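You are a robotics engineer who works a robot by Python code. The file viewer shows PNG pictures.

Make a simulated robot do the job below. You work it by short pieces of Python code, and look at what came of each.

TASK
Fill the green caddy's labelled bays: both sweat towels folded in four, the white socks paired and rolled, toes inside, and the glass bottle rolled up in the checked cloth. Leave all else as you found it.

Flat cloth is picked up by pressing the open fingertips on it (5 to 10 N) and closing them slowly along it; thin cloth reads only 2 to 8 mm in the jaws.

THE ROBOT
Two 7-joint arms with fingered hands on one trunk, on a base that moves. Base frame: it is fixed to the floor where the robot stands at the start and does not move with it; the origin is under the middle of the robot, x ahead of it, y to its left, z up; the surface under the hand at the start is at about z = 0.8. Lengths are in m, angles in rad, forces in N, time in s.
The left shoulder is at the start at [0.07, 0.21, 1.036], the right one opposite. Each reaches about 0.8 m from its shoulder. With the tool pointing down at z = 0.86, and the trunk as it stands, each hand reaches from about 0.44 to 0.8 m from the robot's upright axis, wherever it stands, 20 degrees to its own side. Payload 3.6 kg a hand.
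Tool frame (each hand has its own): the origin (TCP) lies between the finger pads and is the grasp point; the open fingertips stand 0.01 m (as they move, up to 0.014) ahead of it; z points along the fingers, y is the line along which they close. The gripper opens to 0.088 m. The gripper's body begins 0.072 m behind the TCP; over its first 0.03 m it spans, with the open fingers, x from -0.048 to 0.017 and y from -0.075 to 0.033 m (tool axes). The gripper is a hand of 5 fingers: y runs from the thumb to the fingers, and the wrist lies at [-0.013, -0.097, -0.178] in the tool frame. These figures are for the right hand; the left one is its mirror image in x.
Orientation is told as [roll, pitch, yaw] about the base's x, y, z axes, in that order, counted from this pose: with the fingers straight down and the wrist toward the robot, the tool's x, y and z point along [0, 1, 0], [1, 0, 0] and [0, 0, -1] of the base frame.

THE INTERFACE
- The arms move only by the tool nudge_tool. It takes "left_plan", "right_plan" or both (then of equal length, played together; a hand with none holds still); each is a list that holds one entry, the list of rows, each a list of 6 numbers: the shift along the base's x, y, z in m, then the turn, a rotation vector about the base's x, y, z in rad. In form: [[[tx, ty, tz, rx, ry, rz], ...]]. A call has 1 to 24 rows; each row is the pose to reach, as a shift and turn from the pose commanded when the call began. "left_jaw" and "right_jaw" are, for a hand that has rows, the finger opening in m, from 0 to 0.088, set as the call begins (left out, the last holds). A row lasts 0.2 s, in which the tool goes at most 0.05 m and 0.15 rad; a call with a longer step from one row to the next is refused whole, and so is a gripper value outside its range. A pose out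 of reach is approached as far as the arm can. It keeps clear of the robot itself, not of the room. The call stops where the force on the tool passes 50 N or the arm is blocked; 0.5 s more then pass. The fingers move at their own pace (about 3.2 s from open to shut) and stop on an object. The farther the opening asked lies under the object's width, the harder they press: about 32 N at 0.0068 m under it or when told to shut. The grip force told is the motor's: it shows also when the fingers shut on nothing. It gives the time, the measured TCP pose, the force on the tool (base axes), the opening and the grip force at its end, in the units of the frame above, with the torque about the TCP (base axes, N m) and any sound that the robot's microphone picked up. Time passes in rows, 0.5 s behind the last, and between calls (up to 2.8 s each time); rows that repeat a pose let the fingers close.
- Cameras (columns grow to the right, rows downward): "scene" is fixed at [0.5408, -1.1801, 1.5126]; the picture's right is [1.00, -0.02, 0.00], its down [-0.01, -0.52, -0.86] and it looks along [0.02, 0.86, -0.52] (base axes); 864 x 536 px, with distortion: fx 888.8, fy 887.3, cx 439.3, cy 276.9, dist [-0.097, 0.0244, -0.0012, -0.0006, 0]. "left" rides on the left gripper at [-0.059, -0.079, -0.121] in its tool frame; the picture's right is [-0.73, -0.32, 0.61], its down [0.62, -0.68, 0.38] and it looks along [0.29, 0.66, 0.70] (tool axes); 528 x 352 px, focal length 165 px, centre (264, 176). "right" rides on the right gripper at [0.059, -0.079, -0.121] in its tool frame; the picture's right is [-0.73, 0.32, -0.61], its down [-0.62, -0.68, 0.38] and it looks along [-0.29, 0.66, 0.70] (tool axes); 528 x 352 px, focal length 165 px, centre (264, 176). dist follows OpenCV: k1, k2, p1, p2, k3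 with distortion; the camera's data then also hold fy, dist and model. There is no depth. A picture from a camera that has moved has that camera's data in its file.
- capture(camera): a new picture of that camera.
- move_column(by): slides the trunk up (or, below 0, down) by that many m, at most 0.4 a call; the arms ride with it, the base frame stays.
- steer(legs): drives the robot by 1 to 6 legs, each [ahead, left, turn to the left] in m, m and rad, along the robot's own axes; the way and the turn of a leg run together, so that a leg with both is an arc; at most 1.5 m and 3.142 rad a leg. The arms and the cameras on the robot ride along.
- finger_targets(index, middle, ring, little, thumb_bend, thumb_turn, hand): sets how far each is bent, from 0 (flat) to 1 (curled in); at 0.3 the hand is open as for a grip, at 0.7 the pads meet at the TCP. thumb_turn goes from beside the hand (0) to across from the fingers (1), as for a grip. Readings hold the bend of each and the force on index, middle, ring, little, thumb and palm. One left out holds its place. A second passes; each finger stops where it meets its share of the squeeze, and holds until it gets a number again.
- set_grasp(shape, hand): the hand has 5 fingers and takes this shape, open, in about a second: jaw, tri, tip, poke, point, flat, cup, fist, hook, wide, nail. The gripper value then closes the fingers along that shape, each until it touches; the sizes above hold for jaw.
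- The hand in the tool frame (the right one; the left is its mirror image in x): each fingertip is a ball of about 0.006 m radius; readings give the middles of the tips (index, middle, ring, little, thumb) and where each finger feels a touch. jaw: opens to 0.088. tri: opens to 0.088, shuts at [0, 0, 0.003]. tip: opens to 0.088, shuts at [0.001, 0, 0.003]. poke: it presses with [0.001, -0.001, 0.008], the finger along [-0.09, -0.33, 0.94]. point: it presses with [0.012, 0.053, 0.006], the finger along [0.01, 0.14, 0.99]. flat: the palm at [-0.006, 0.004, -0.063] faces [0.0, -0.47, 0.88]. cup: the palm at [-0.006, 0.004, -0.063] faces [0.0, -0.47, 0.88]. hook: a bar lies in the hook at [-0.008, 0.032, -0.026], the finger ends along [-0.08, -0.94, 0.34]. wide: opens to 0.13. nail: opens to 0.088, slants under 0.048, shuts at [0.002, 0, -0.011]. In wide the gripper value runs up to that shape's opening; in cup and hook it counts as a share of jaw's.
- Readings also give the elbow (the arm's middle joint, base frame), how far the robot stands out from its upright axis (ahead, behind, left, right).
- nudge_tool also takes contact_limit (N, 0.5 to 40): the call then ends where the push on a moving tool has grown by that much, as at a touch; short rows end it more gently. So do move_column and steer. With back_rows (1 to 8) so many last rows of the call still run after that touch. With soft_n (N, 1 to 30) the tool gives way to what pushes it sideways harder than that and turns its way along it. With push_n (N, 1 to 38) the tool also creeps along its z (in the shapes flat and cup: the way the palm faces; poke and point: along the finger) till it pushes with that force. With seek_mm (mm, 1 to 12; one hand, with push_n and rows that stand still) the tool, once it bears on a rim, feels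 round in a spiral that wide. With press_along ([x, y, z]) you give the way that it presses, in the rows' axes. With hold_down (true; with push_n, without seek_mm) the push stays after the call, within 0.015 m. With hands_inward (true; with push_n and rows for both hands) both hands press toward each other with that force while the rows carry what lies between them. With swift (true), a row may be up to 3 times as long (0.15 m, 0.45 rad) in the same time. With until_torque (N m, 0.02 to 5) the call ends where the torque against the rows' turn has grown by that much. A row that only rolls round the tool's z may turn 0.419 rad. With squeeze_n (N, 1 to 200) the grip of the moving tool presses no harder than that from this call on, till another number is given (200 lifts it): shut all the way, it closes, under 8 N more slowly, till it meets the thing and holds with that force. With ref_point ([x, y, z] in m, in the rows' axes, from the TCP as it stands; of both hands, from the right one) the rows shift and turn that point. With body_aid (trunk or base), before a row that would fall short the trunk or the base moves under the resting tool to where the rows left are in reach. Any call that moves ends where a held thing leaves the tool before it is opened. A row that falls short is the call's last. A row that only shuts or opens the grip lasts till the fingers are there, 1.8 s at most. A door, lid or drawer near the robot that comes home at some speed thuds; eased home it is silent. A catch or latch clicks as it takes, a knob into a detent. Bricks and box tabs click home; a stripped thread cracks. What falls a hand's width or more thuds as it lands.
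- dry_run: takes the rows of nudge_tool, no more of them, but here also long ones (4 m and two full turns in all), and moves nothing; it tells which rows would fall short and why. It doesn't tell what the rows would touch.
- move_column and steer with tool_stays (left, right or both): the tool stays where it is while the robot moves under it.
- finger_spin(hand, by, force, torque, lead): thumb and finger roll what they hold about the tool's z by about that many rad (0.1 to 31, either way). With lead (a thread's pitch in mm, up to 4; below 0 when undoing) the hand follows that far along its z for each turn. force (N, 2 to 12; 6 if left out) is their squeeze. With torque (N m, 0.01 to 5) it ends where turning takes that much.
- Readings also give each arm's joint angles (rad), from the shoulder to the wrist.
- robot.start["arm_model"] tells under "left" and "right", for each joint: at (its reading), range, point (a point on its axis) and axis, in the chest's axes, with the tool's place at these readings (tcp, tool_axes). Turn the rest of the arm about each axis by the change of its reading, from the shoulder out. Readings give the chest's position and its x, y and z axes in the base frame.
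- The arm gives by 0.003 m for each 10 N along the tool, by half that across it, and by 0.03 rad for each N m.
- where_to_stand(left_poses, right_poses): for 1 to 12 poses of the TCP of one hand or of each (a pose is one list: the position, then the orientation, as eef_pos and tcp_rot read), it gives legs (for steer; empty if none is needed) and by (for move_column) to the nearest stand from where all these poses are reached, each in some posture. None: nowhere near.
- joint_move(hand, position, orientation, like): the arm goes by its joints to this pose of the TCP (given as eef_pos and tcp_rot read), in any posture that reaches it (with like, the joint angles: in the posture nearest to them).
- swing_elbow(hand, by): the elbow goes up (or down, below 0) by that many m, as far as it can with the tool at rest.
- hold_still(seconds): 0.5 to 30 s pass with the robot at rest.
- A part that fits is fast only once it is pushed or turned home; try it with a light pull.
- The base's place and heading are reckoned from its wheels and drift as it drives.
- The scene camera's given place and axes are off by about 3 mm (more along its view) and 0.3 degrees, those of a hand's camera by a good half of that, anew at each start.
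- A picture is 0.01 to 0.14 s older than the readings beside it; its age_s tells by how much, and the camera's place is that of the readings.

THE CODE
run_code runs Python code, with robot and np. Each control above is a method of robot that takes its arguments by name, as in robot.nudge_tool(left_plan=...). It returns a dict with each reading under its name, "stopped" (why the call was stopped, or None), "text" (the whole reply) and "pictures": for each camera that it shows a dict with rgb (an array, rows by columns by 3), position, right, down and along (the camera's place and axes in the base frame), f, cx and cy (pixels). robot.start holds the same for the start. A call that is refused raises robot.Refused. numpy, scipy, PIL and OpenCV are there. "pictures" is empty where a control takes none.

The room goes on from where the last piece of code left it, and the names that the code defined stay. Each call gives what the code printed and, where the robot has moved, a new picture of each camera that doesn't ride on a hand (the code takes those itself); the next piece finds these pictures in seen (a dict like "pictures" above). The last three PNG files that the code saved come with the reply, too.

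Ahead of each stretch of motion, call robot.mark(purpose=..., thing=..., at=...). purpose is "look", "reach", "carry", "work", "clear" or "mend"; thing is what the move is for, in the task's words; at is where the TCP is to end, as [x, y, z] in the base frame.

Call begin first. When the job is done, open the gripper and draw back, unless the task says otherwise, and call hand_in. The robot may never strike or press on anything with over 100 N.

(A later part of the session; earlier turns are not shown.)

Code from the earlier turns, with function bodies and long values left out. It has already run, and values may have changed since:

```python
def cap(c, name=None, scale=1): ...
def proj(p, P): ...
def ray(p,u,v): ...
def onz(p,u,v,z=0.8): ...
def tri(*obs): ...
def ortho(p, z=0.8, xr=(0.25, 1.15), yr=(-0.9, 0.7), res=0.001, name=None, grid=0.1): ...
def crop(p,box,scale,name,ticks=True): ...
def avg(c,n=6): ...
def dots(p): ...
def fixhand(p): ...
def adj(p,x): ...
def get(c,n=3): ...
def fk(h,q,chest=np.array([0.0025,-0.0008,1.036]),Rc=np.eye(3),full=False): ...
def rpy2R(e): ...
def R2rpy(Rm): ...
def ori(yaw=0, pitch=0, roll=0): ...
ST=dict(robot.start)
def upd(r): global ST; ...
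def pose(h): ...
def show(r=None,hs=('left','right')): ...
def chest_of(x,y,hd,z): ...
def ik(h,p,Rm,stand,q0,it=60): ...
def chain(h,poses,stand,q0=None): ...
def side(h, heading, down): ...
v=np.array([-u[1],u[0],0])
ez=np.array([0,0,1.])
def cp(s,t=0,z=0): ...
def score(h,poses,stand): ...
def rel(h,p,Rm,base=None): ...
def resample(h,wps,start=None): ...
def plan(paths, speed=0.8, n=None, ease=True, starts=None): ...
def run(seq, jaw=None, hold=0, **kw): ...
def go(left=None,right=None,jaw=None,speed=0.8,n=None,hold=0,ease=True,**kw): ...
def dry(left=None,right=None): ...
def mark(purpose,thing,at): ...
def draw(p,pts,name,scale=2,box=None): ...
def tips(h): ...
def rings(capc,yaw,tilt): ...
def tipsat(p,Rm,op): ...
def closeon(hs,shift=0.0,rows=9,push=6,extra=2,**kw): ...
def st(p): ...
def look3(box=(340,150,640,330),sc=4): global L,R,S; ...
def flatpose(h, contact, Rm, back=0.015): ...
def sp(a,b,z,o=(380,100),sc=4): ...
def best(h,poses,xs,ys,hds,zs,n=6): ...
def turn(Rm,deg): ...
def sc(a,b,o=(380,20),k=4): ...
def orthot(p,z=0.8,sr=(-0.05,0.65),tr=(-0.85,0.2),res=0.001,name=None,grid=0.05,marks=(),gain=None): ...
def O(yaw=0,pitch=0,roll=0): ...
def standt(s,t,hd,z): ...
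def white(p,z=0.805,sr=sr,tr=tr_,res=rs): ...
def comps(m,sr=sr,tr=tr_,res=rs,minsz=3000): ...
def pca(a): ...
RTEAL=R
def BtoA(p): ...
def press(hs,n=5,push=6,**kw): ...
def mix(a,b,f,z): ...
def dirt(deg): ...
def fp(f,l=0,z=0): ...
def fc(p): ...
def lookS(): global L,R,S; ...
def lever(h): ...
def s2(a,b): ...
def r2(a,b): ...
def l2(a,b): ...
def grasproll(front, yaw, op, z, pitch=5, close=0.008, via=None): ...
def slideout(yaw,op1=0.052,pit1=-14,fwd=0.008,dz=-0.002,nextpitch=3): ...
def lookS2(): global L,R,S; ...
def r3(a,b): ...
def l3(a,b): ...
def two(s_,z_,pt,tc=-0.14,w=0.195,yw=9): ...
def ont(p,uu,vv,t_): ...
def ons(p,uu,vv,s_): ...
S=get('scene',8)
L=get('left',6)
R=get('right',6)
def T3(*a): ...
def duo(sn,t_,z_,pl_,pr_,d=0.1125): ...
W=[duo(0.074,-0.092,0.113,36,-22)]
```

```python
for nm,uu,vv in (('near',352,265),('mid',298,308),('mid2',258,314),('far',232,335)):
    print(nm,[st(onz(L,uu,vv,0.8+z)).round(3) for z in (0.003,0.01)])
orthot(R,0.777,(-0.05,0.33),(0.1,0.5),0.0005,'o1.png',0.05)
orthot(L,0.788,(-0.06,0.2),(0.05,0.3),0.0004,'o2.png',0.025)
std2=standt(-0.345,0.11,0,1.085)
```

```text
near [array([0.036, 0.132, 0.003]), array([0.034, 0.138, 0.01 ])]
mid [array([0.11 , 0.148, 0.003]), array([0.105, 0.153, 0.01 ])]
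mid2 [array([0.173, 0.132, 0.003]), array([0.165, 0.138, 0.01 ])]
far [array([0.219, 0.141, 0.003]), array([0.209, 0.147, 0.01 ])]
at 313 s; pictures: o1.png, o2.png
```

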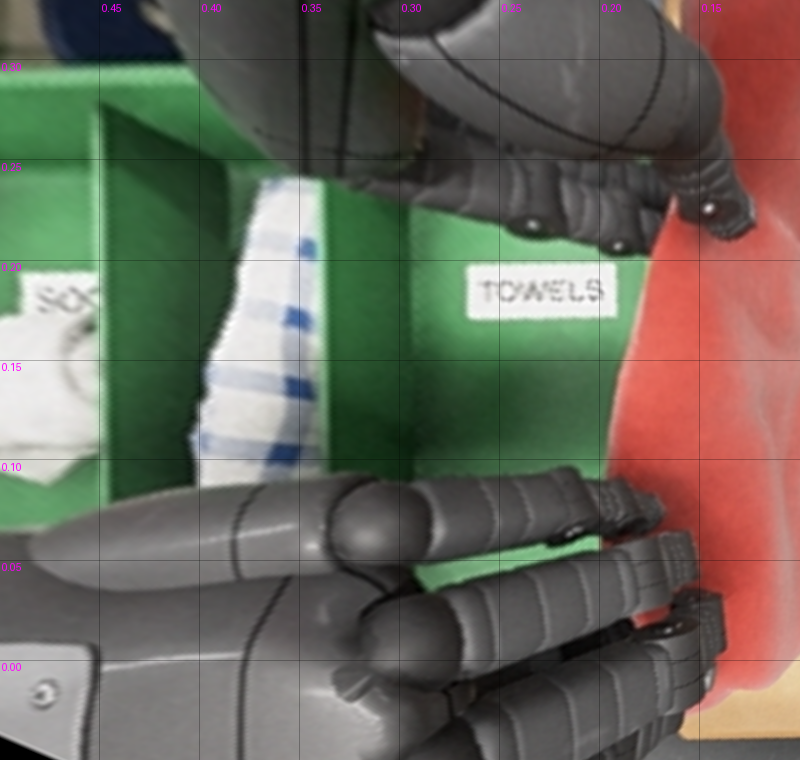

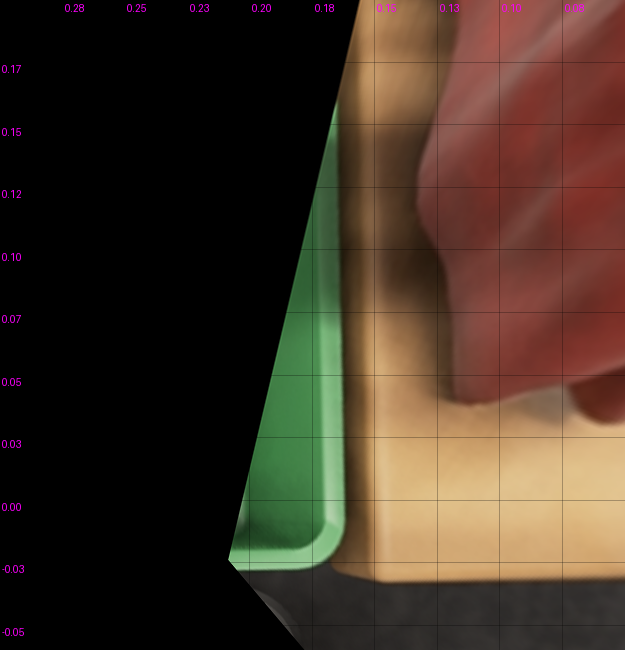

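```python
W=[duo(0.056,0.192,0.112,36,-22),duo(0.056,0.196,0.075,37,-22),duo(0.056,0.186,0.032,37,-22)]
W2=[duo(0.056,0.205,0.014,35,-20),duo(0.056,0.24,-0.008,26,-16),duo(0.056,0.268,-0.037,13,-10),duo(0.056,0.28,-0.058,4,-5)]
print(score('left',[w[0] for w in W+W2],std2),score('right',[w[1] for w in W+W2],std2))
dry(left=[w[0] for w in W+W2],right=[w[1] for w in W+W2])
r=go(left=[w[0] for w in W],right=[w[1] for w in W],speed=0.45)
show(hs=('left','right'))
look3((350,100,590,290),4)
```

```text
[0.4506 0.5034 0.5692 0.6023 0.5438 0.5854 0.5774] [0.1748 0.2065 0.2439 0.2652 0.3014 0.2779 0.2692]
every row is in reach
t 315.0 stopped: None base [0.1534, 0.2352, -0.155] chest z 1.0839
  left [0.5621, 0.2502, 0.8322] [  0.1 -36.8 -98.9] F [-0.2, 0.8, 2.7] open 0.0 grip 20.0 ff [0.0, 0.0, 0.0, 0.0, 0.0, 0.0] q [0.909, 1.068, -1.312, 1.953, 2.506, -0.672, -1.518] elb [0.433, 0.66, 0.984]
  right [0.6732, 0.2328, 0.8324] [-0.3 22.  80.8] F [-1.4, 1.9, 1.5] open 0.0 grip 20.4 ff [0.0, 0.1, 0.0, 0.0, 0.0, 0.0] q [1.653, 0.023, -1.873, 1.194, 1.88, -1.086, -0.476] elb [0.496, -0.013, 1.101]
at 316 s; pictures: scene, c1.png, c2.png, c3.png
```

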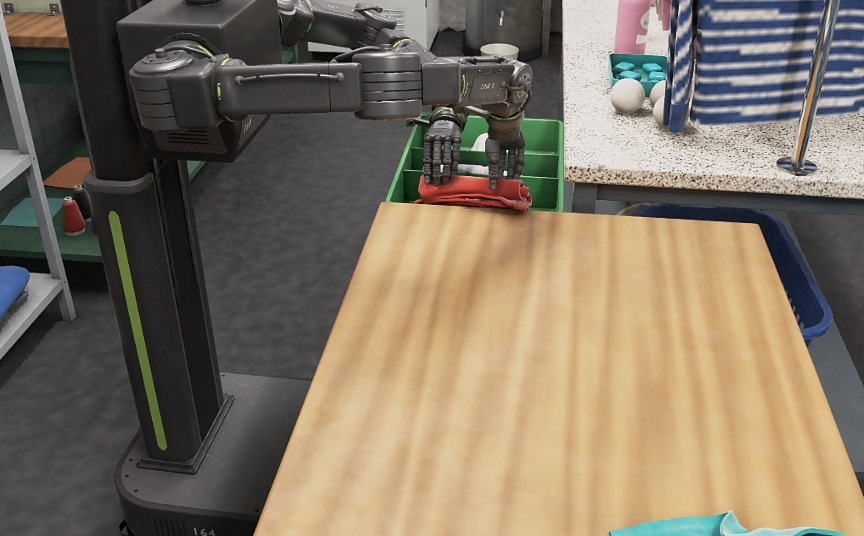

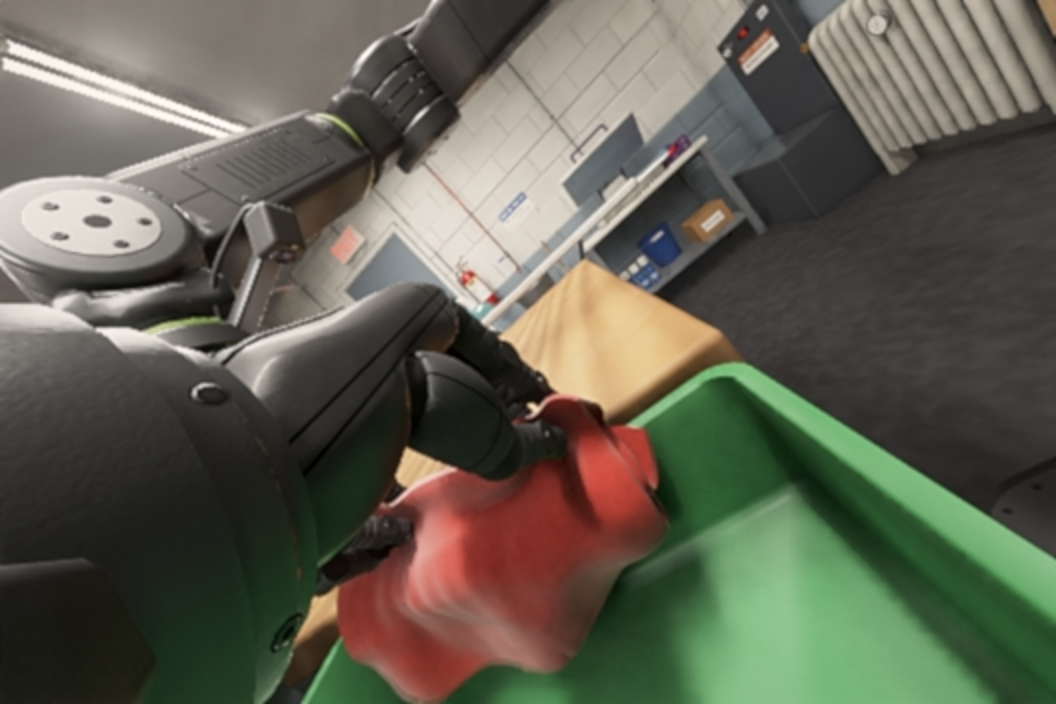

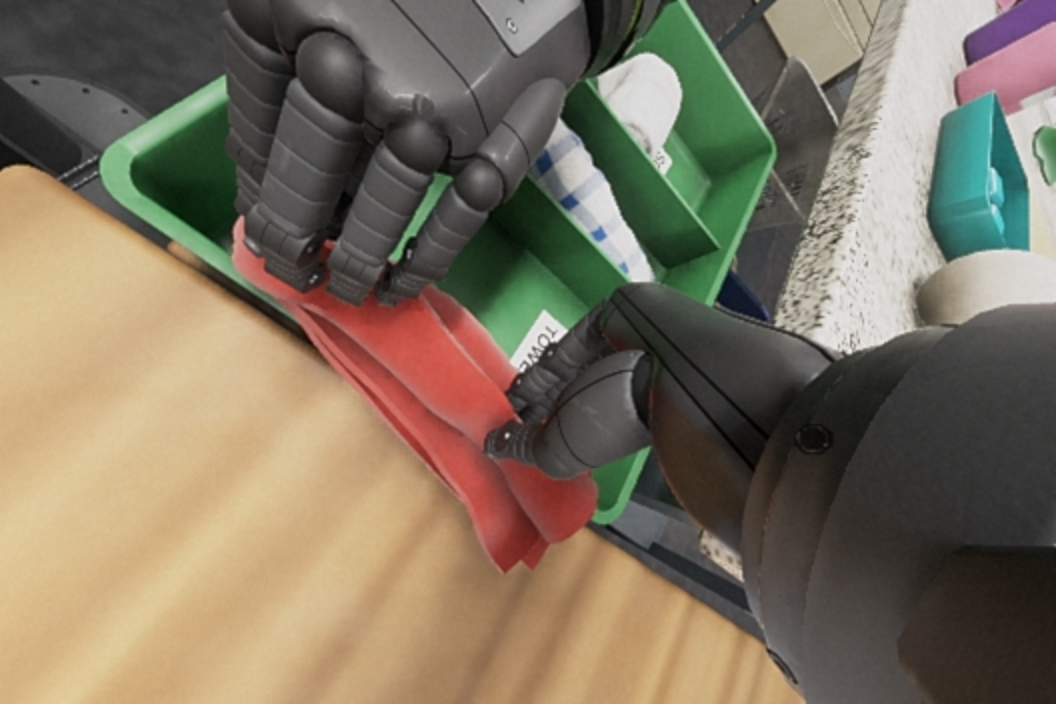

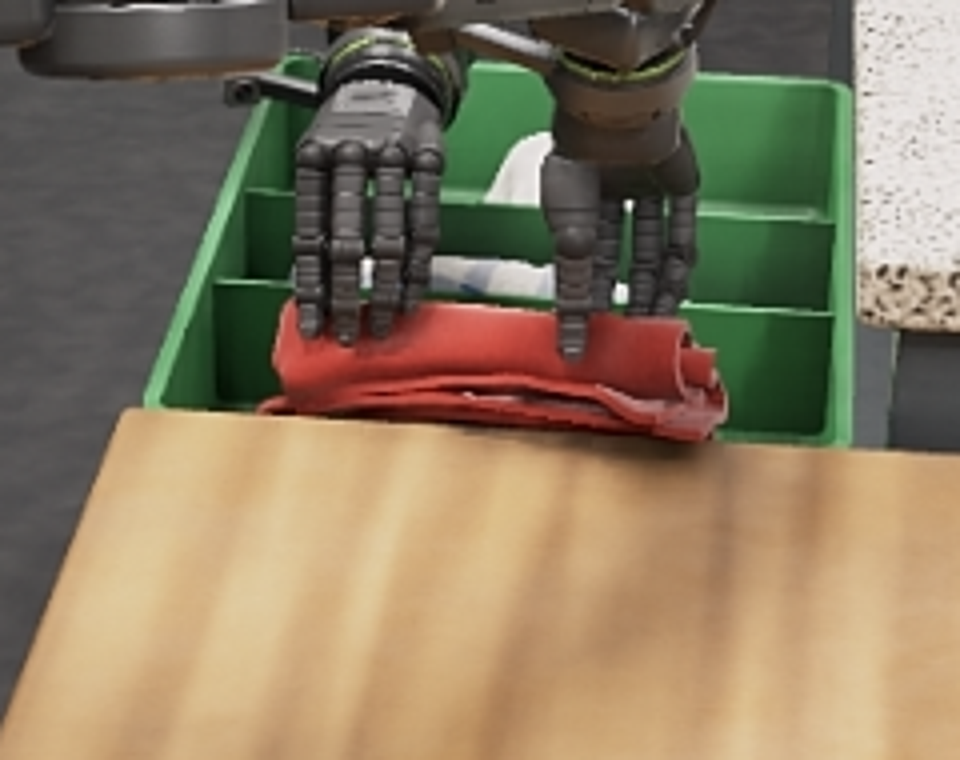

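```python
W2=[duo(0.056,0.222,0.024,33,-20),duo(0.056,0.255,0.0,24,-16),duo(0.056,0.277,-0.03,12,-10),duo(0.056,0.285,-0.052,4,-5)]
r=go(left=[w[0] for w in W2],right=[w[1] for w in W2],speed=0.45)
show(hs=('left','right'))
look3((350,100,590,290),4)
```

```text
t 319.5 stopped: None base [0.1534, 0.2351, -0.155] chest z 1.085
  left [0.5781, 0.3465, 0.7479] [ -0.2  -4.1 -98.9] F [0.2, -0.7, 1.3] open 0.0 grip 20.2 ff [0.0, 0.0, 0.0, 0.0, 0.0, 0.1] q [1.091, 1.131, -1.532, 1.932, 1.871, -0.81, -1.059] elb [0.434, 0.67, 1.014]
  right [0.6894, 0.3288, 0.7476] [ 0.1  5.  81.2] F [-0.5, -0.1, 1.2] open 0.0 grip 20.1 ff [0.0, 0.1, 0.1, 0.0, 0.0, 0.0] q [1.274, -0.155, -1.614, 0.85, 1.695, -0.918, -0.688] elb [0.483, 0.045, 0.996]
at 320 s; pictures: scene, c1.png, c2.png, c3.png
```

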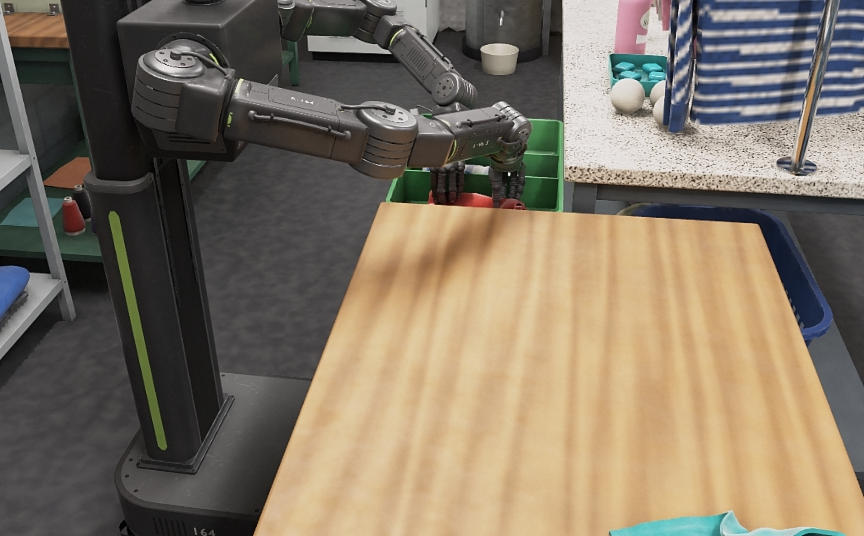

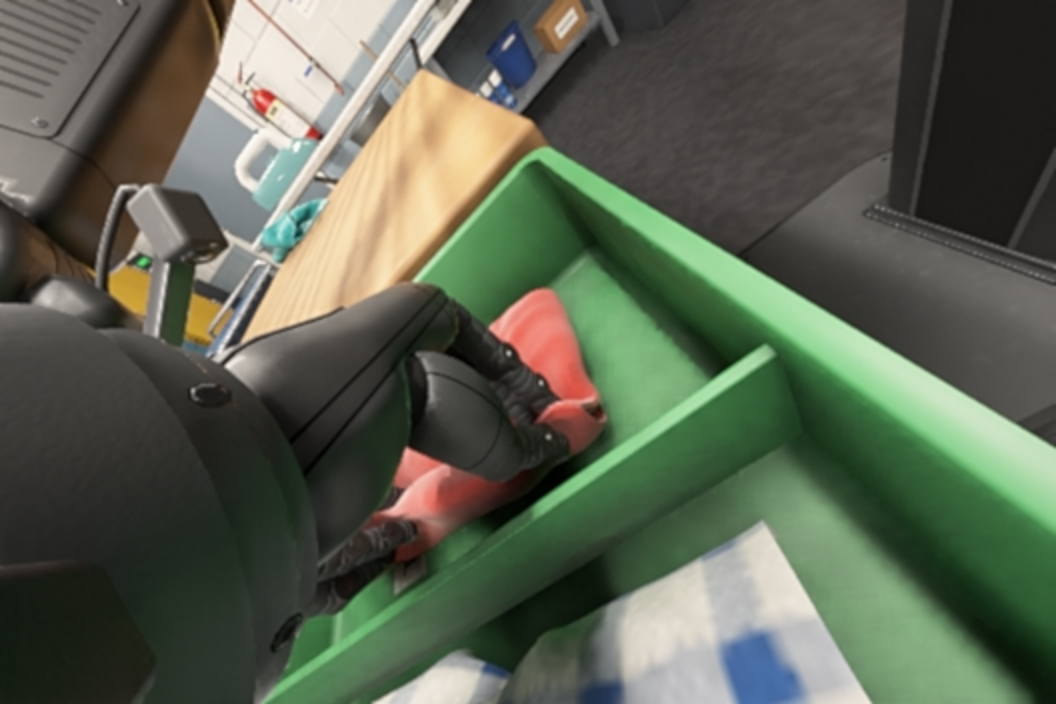

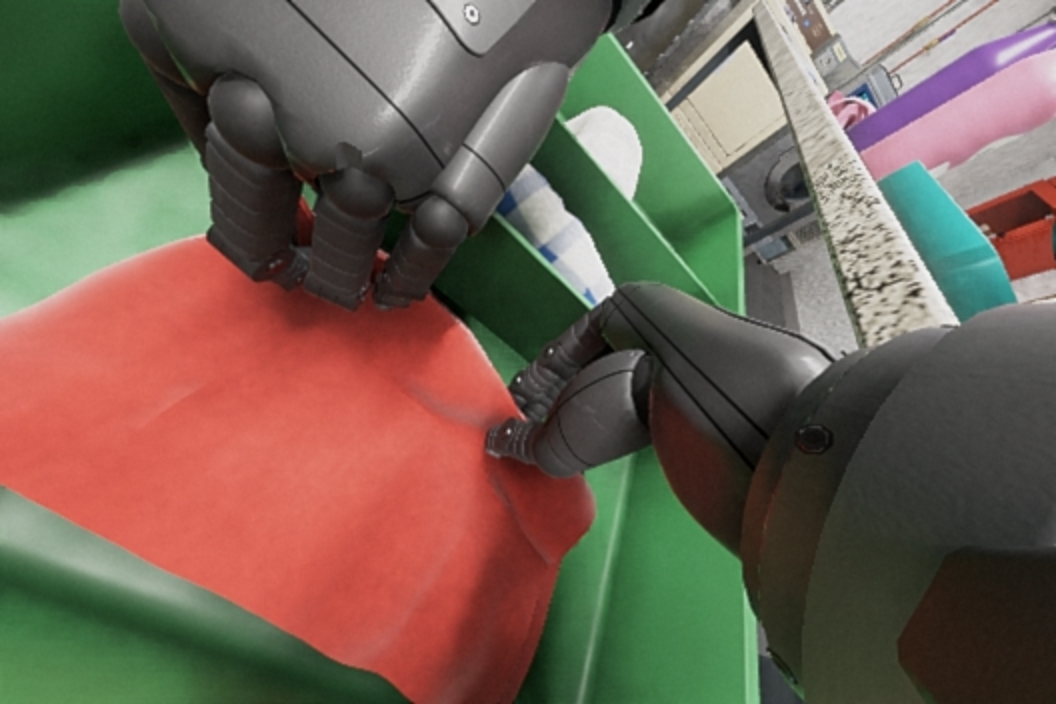

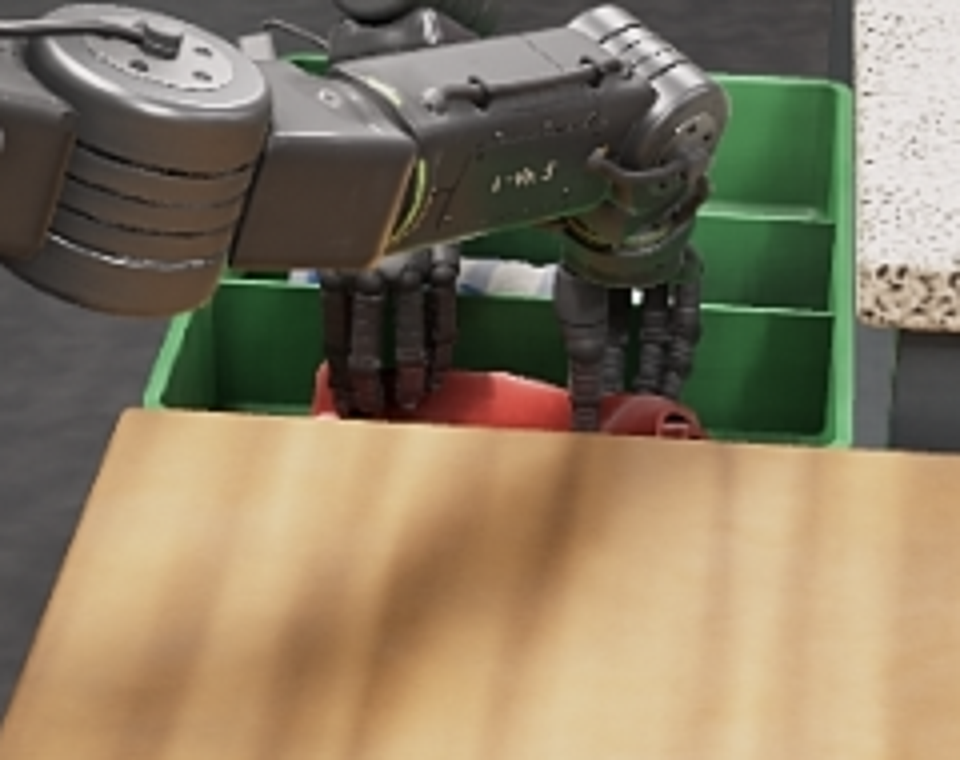

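```python
orthot(R,0.733,(-0.03,0.3),(0.14,0.36),0.0004,'o1.png',0.025)
mark('clear','red sweat towel',cp(0.11,0.27,0.08))
pl,Rl_=pose('left'); pr,Rr_=pose('right')
zs=[0,0,0,0,0.004,0.015,0.04,0.075,0.11,0.13]
r=run({'left':[(pl+ez*z-v*0.1*z,Rl_) for z in zs],'right':[(pr+ez*z-v*0.1*z,Rr_) for z in zs]},{'left':0.032,'right':0.032})
show(hs=('left','right'))
look3((350,100,590,290),4)
```

```text
t 323.2 stopped: None base [0.1534, 0.2351, -0.155] chest z 1.0852
  left [0.5758, 0.334, 0.8776] [ -0.2  -4.  -98.9] F [0.0, -0.3, -0.2] open 0.0334 grip 0.1 ff [0.1, 0.0, 0.0, 0.1, 0.1, 0.0] q [1.36, 1.189, -1.445, 2.096, 1.965, -1.011, -0.817] elb [0.435, 0.679, 1.059]
  right [0.6872, 0.3163, 0.8774] [ 0.   4.9 81.2] F [0.3, -0.3, -0.4] open 0.0342 grip 0.1 ff [0.1, 0.0, 0.1, 0.1, 0.0, 0.0] q [1.511, -0.042, -1.546, 1.093, 1.766, -1.063, -0.51] elb [0.497, 0.008, 1.068]
at 323 s; pictures: scene, c1.png, c2.png, c3.png
```

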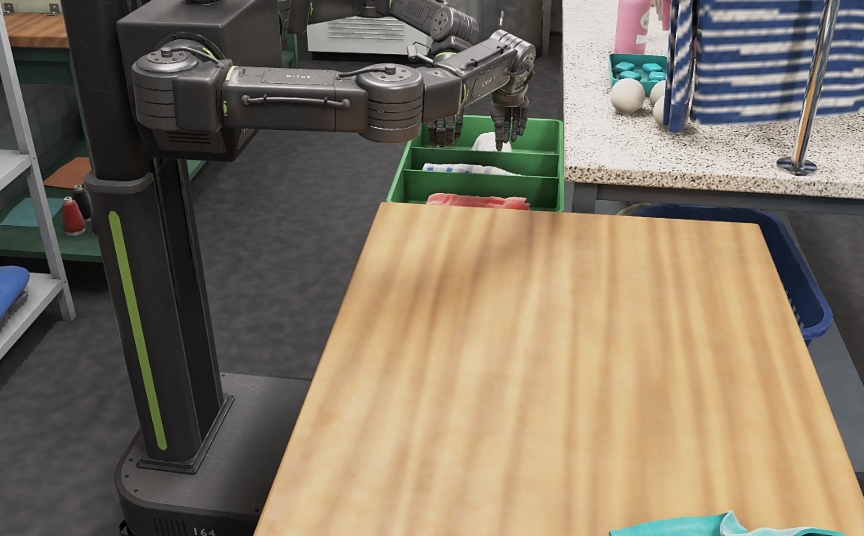

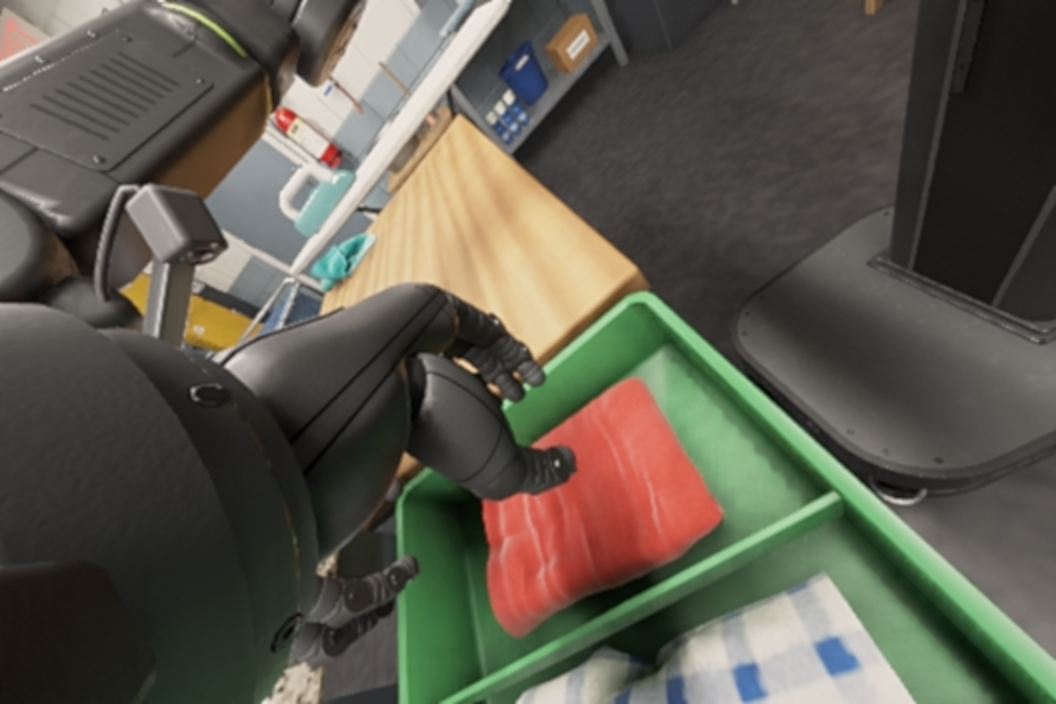

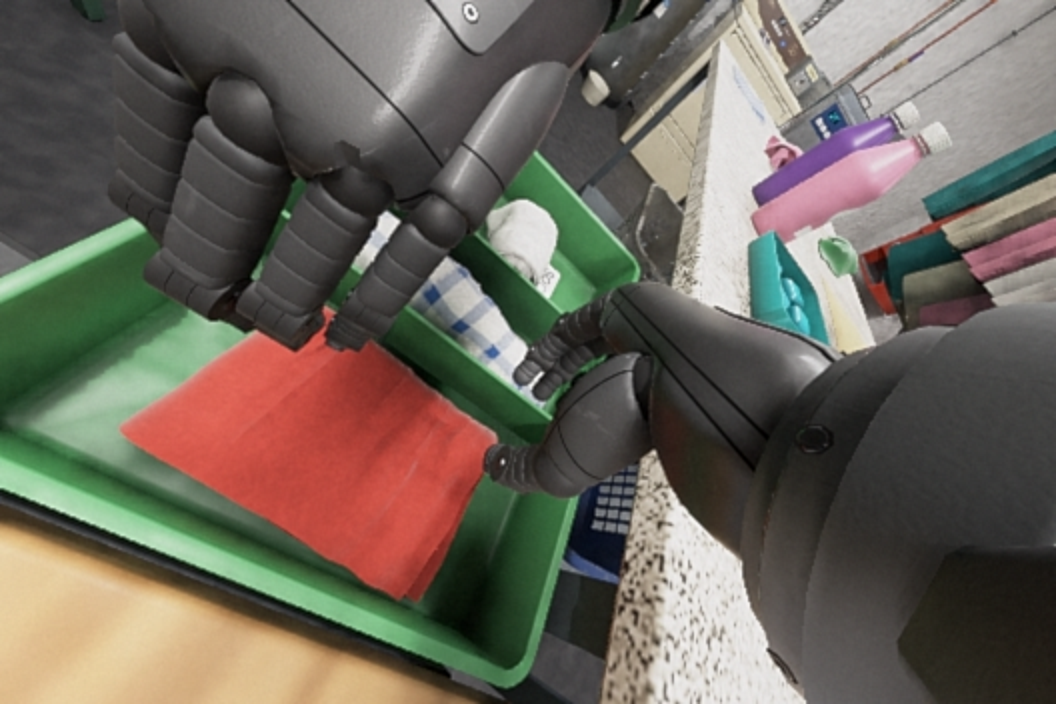

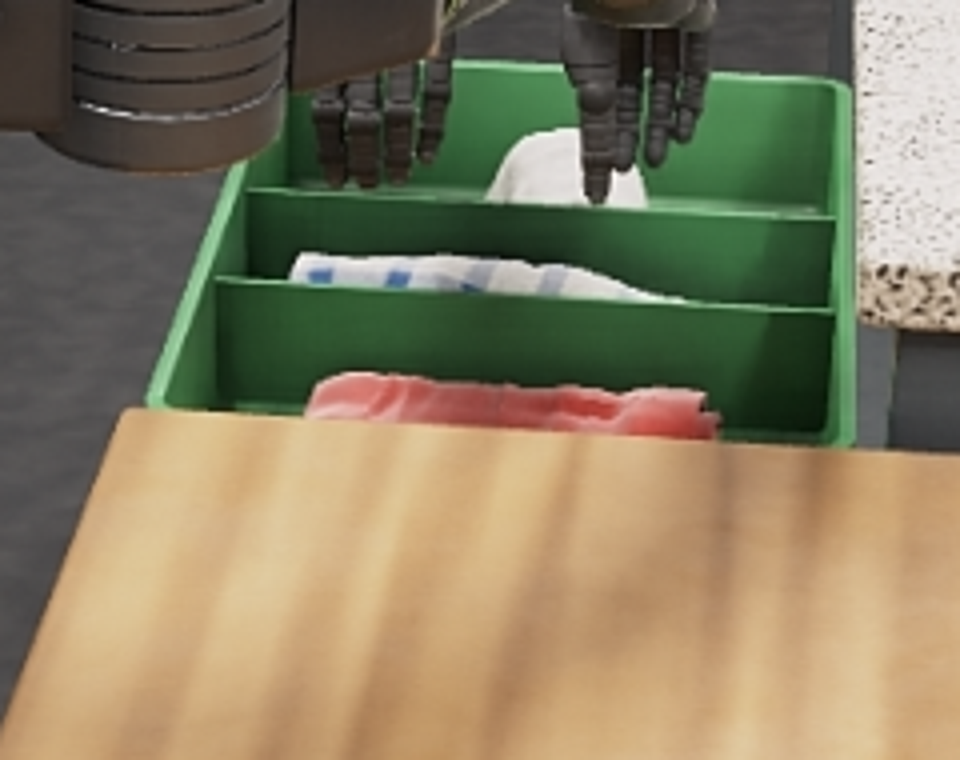

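```python
L=get('left',8);R=get('right',8);S=get('scene',8)
crop(R,(50,140,260,310),5,'o1.png')
crop(L,(230,180,375,325),6,'o2.png')
orthot(R,0.735,(-0.03,0.3),(0.14,0.36),0.0004,'o3.png',0.025)
print('near free',T3((R,61,214),(L,319,189.5)))
print('far fold',T3((L,258,318),(S,529,205)))
print('near fold',T3((L,361,258),(S,428,199)))
LRED,RRED=L,R
```

```text
near free (array([ 0.028,  0.196, -0.072]), array([0.0013, 0.0013]))
far fold (array([ 0.231,  0.319, -0.077]), array([0.0033, 0.0033]))
near fold (array([ 0.035,  0.313, -0.072]), array([0.0007, 0.0007]))
at 323 s; pictures: o1.png, o2.png, o3.png
```

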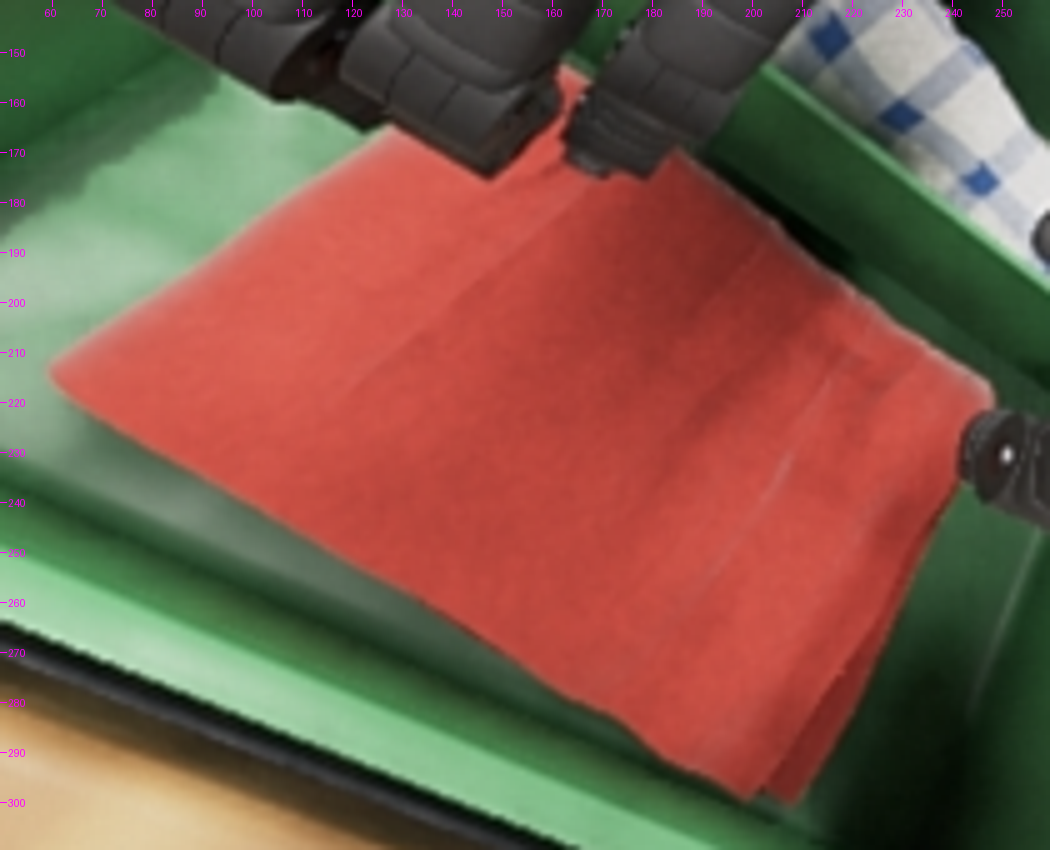

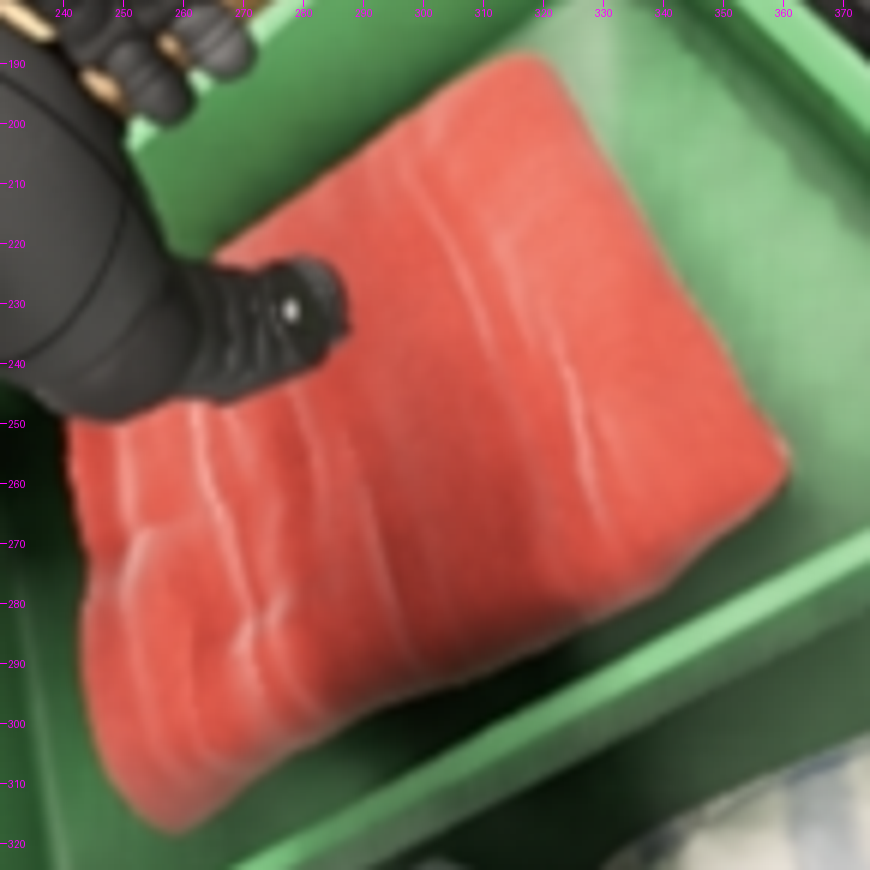

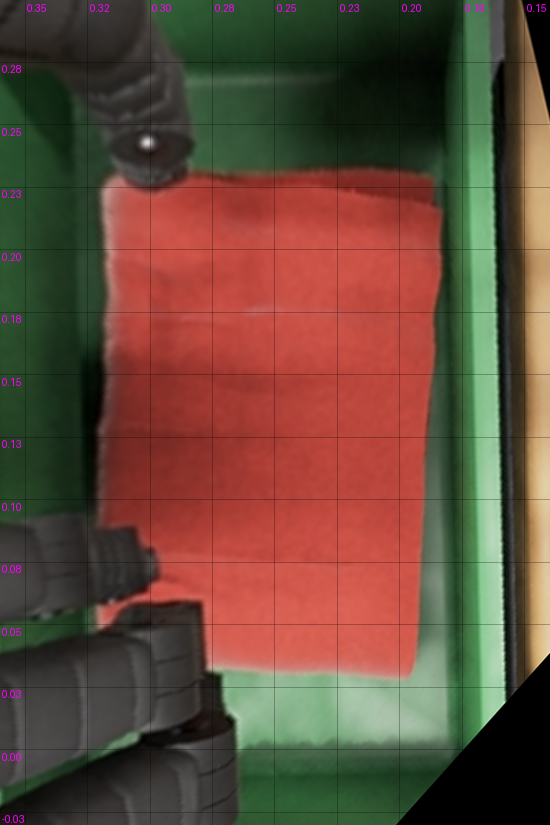

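```python
orthot(RTEAL,0.81,(0.28,0.68),(-0.82,-0.42),0.0005,'o1.png',0.05)
crop(RTEAL,(0,0,528,352),2,'o2.png')
orthot(S,0.81,(0.28,0.68),(-0.82,-0.42),0.0005,'o3.png',0.05)
print(st(np.array(RTEAL['position'])))
```

```text
[ 0.0266 -0.5558  0.3224]
at 323 s; pictures: o1.png, o2.png, o3.png
```

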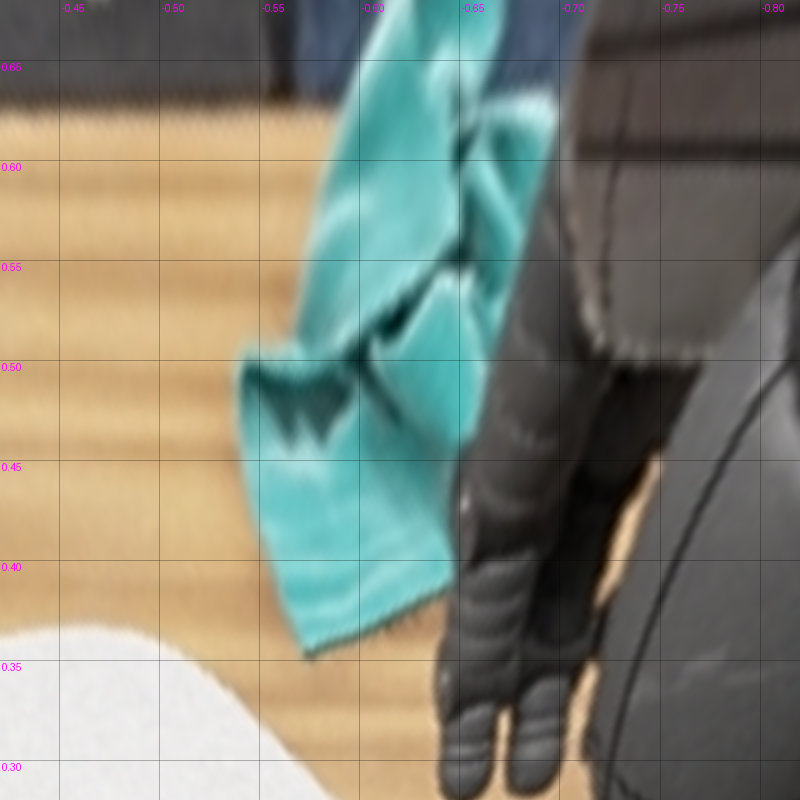

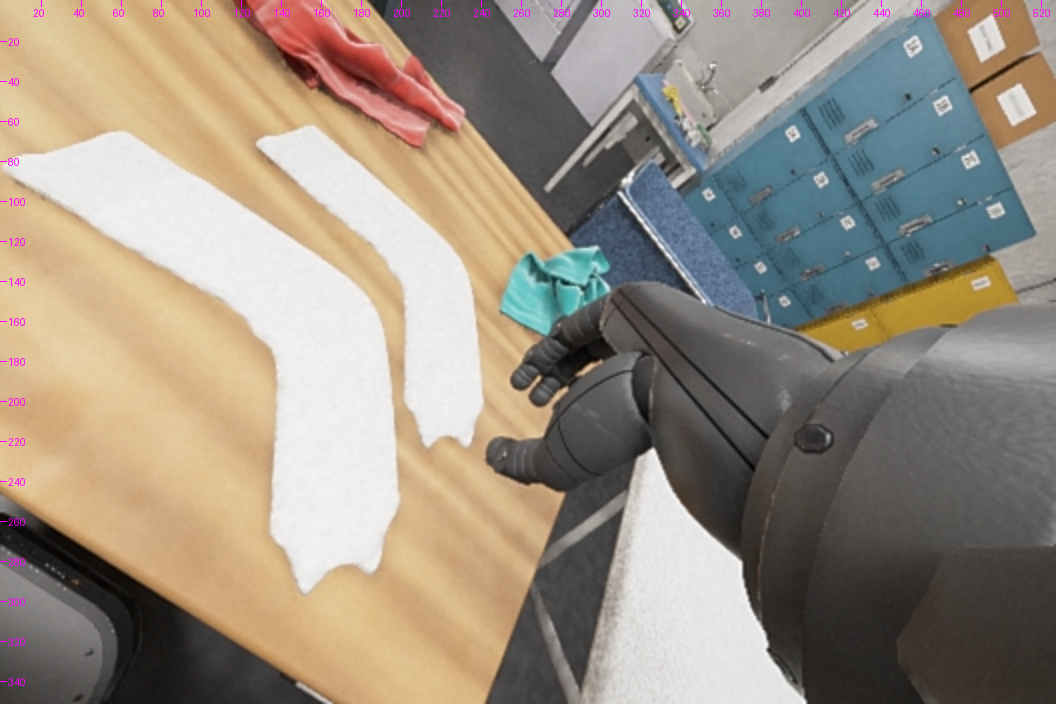

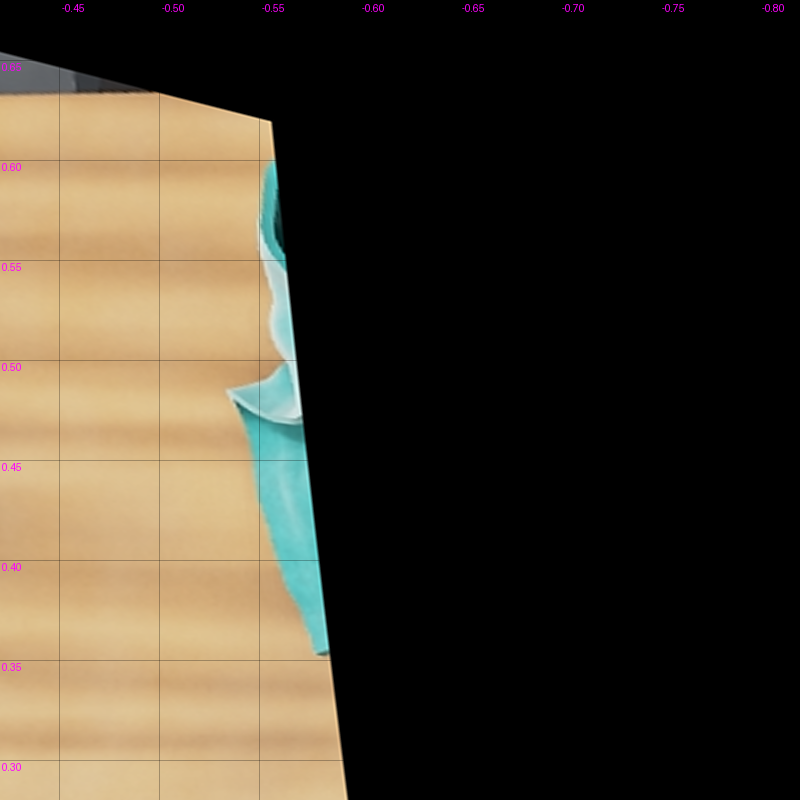

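```python
mark('reach','teal sweat towel',cp(0.37,-0.59,0.02))
upd(robot.steer(legs=[[0.02,-0.49,0]]))
show(hs=('left','right'))
bp=ST['base_pose'] if 'base_pose' in ST else None
print([k for k in ST])
look3((400,300,864,536),2)
```

```text
t 326.0 stopped: None base [0.0955, -0.2561, -0.165] chest z 1.0852
  left [0.5214, -0.161, 0.8775] [ -0.2  -3.9 -99.2] F [-0.6, -0.6, -0.2] open 0.0334 grip 0.0 ff [0.0, 0.0, 0.0, 0.1, 0.0, 0.0] q [1.36, 1.187, -1.445, 2.094, 1.965, -1.011, -0.817] elb [0.382, 0.186, 1.059]
  right [0.6317, -0.1794, 0.8775] [ 0.1  4.8 80.9] F [0.0, -0.3, 0.7] open 0.0342 grip 0.0 ff [0.0, 0.1, 0.0, 0.0, 0.1, 0.1] q [1.511, -0.038, -1.546, 1.098, 1.765, -1.063, -0.506] elb [0.44, -0.485, 1.068]
['stopped', 'text', 'time', 'left_eef_pos', 'left_tcp_rot', 'left_ft_force', 'left_wrist_torque', 'left_opening', 'left_gripper_force', 'left_shape', 'left_bend', 'left_finger forces', 'left_fingertips', 'left_joint angles', 'left_elbow', 'right_eef_pos', 'right_tcp_rot', 'right_ft_force', 'right_wrist_torque', 'right_opening', 'right_gripper_force', 'right_shape', 'right_bend', 'right_finger forces', 'right_fingertips', 'right_joint angles', 'right_elbow', 'trunk travel left (down, up)', 'robot x, y, heading', 'stands out', 'chest position', 'chest axes', 'pictures', 'arm_model', "left joints allow a turn about the tool's z of", 'left_mean force', 'right_mean force', 'left_touch', 'stopped in row 9 (left hand)', "right joints allow a turn about the tool's z of", 'stopped in row 10 (left hand)']
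at 326 s; pictures: scene, c1.png, c2.png, c3.png
```

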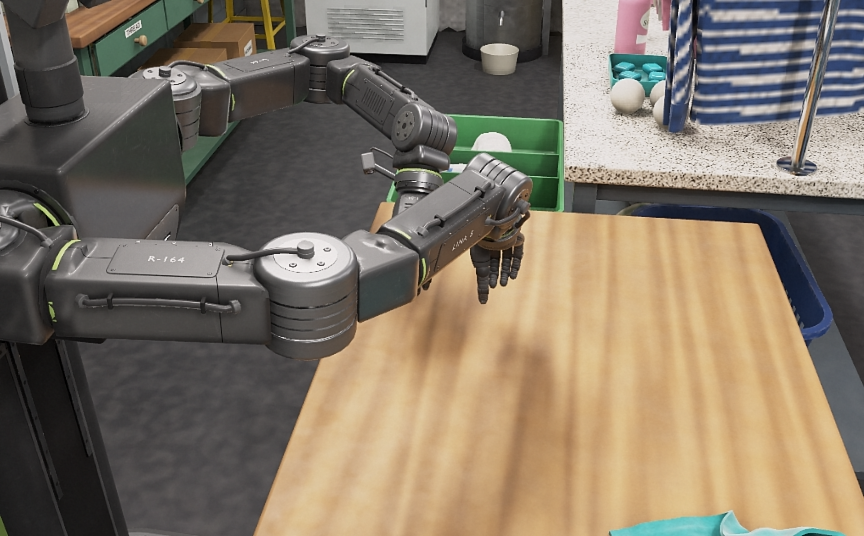

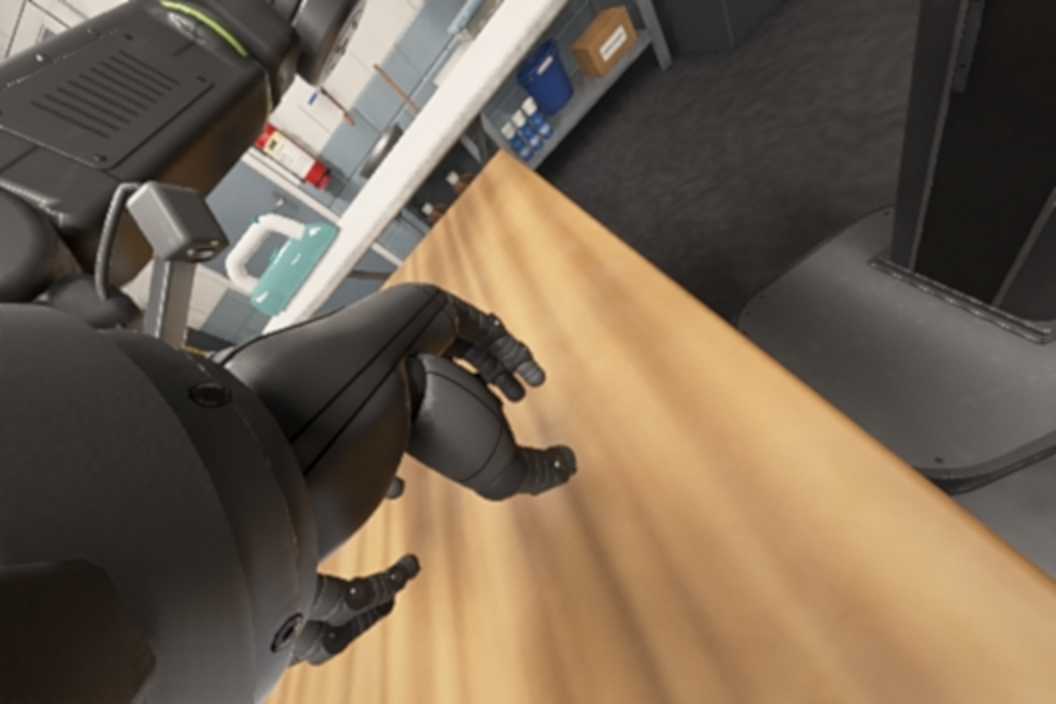

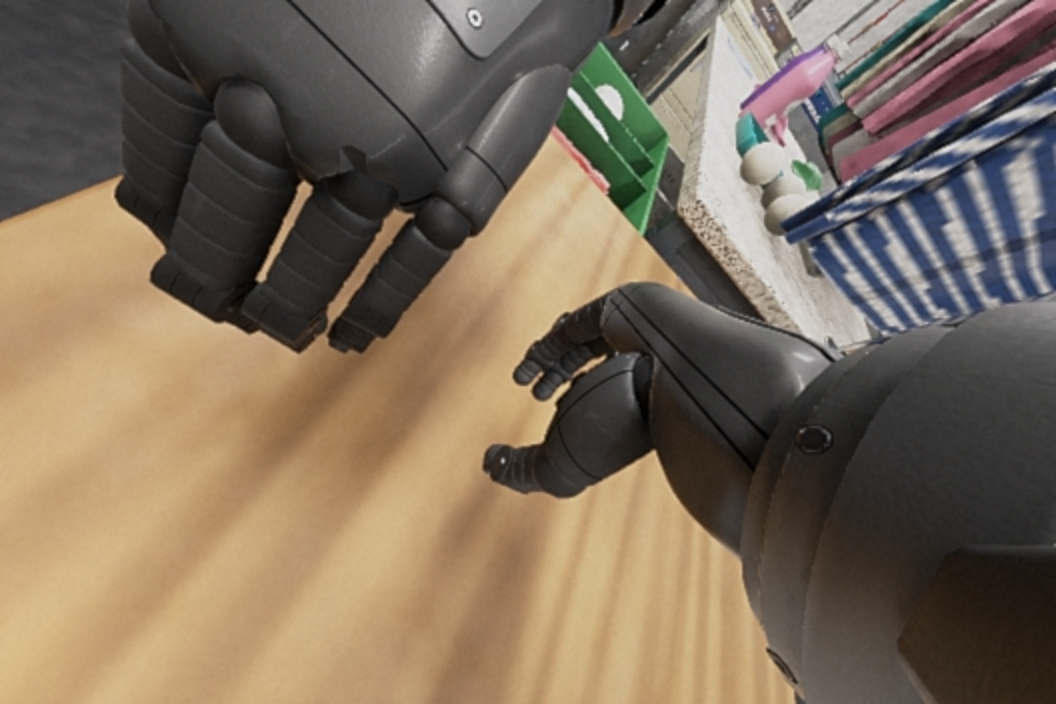

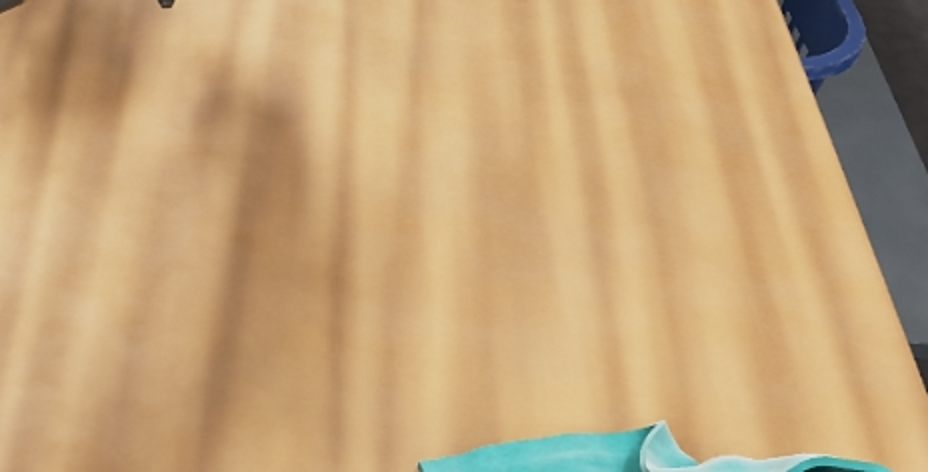

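```python
bx,by,bh=ST['robot x, y, heading']; print(st(np.array([bx,by,0.8])))
std3=(bx,by,np.degrees(bh),1.085)
wl=[(cp(0.13,-0.25,0.12),O(-55)),(cp(0.30,-0.42,0.14),O(-12))]
wr=[(cp(0.2,-0.42,0.12),O(55)),(cp(0.28,-0.63,0.13),O(8))]
print(score('left',wl,std3),score('right',wr,std3))
dry(left=wl,right=wr)
r=go(left=wl,right=wr,jaw={'left':0.04,'right':0.04},speed=0.8)
show(hs=('left','right'))
look3((400,300,864,536),2)
```

```text
[-0.3262 -0.3867  0.    ]
[0.3743 0.3131] [0.4541 0.3504]
every row is in reach
t 330.4 stopped: None base [0.0953, -0.2565, -0.165] chest z 1.0852
  left [0.7084, -0.3845, 0.9399] [  0.   -0.1 -20.9] F [-0.1, -0.6, -0.1] open 0.0393 grip 0.1 ff [0.0, 0.0, 0.0, 0.1, 0.1, 0.0] q [1.611, 0.241, -1.518, 1.361, 1.065, -1.253, 0.988] elb [0.508, -0.066, 1.099]
  right [0.6568, -0.589, 0.9301] [-0.2  0.3 -1. ] F [0.0, -0.3, 0.4] open 0.0395 grip 0.1 ff [0.0, 0.1, 0.0, 0.1, 0.0, 0.1] q [1.696, 0.929, -1.663, 1.682, 1.239, -1.058, 0.712] elb [0.299, -0.735, 1.109]
at 330 s; pictures: scene, c1.png, c2.png, c3.png
```

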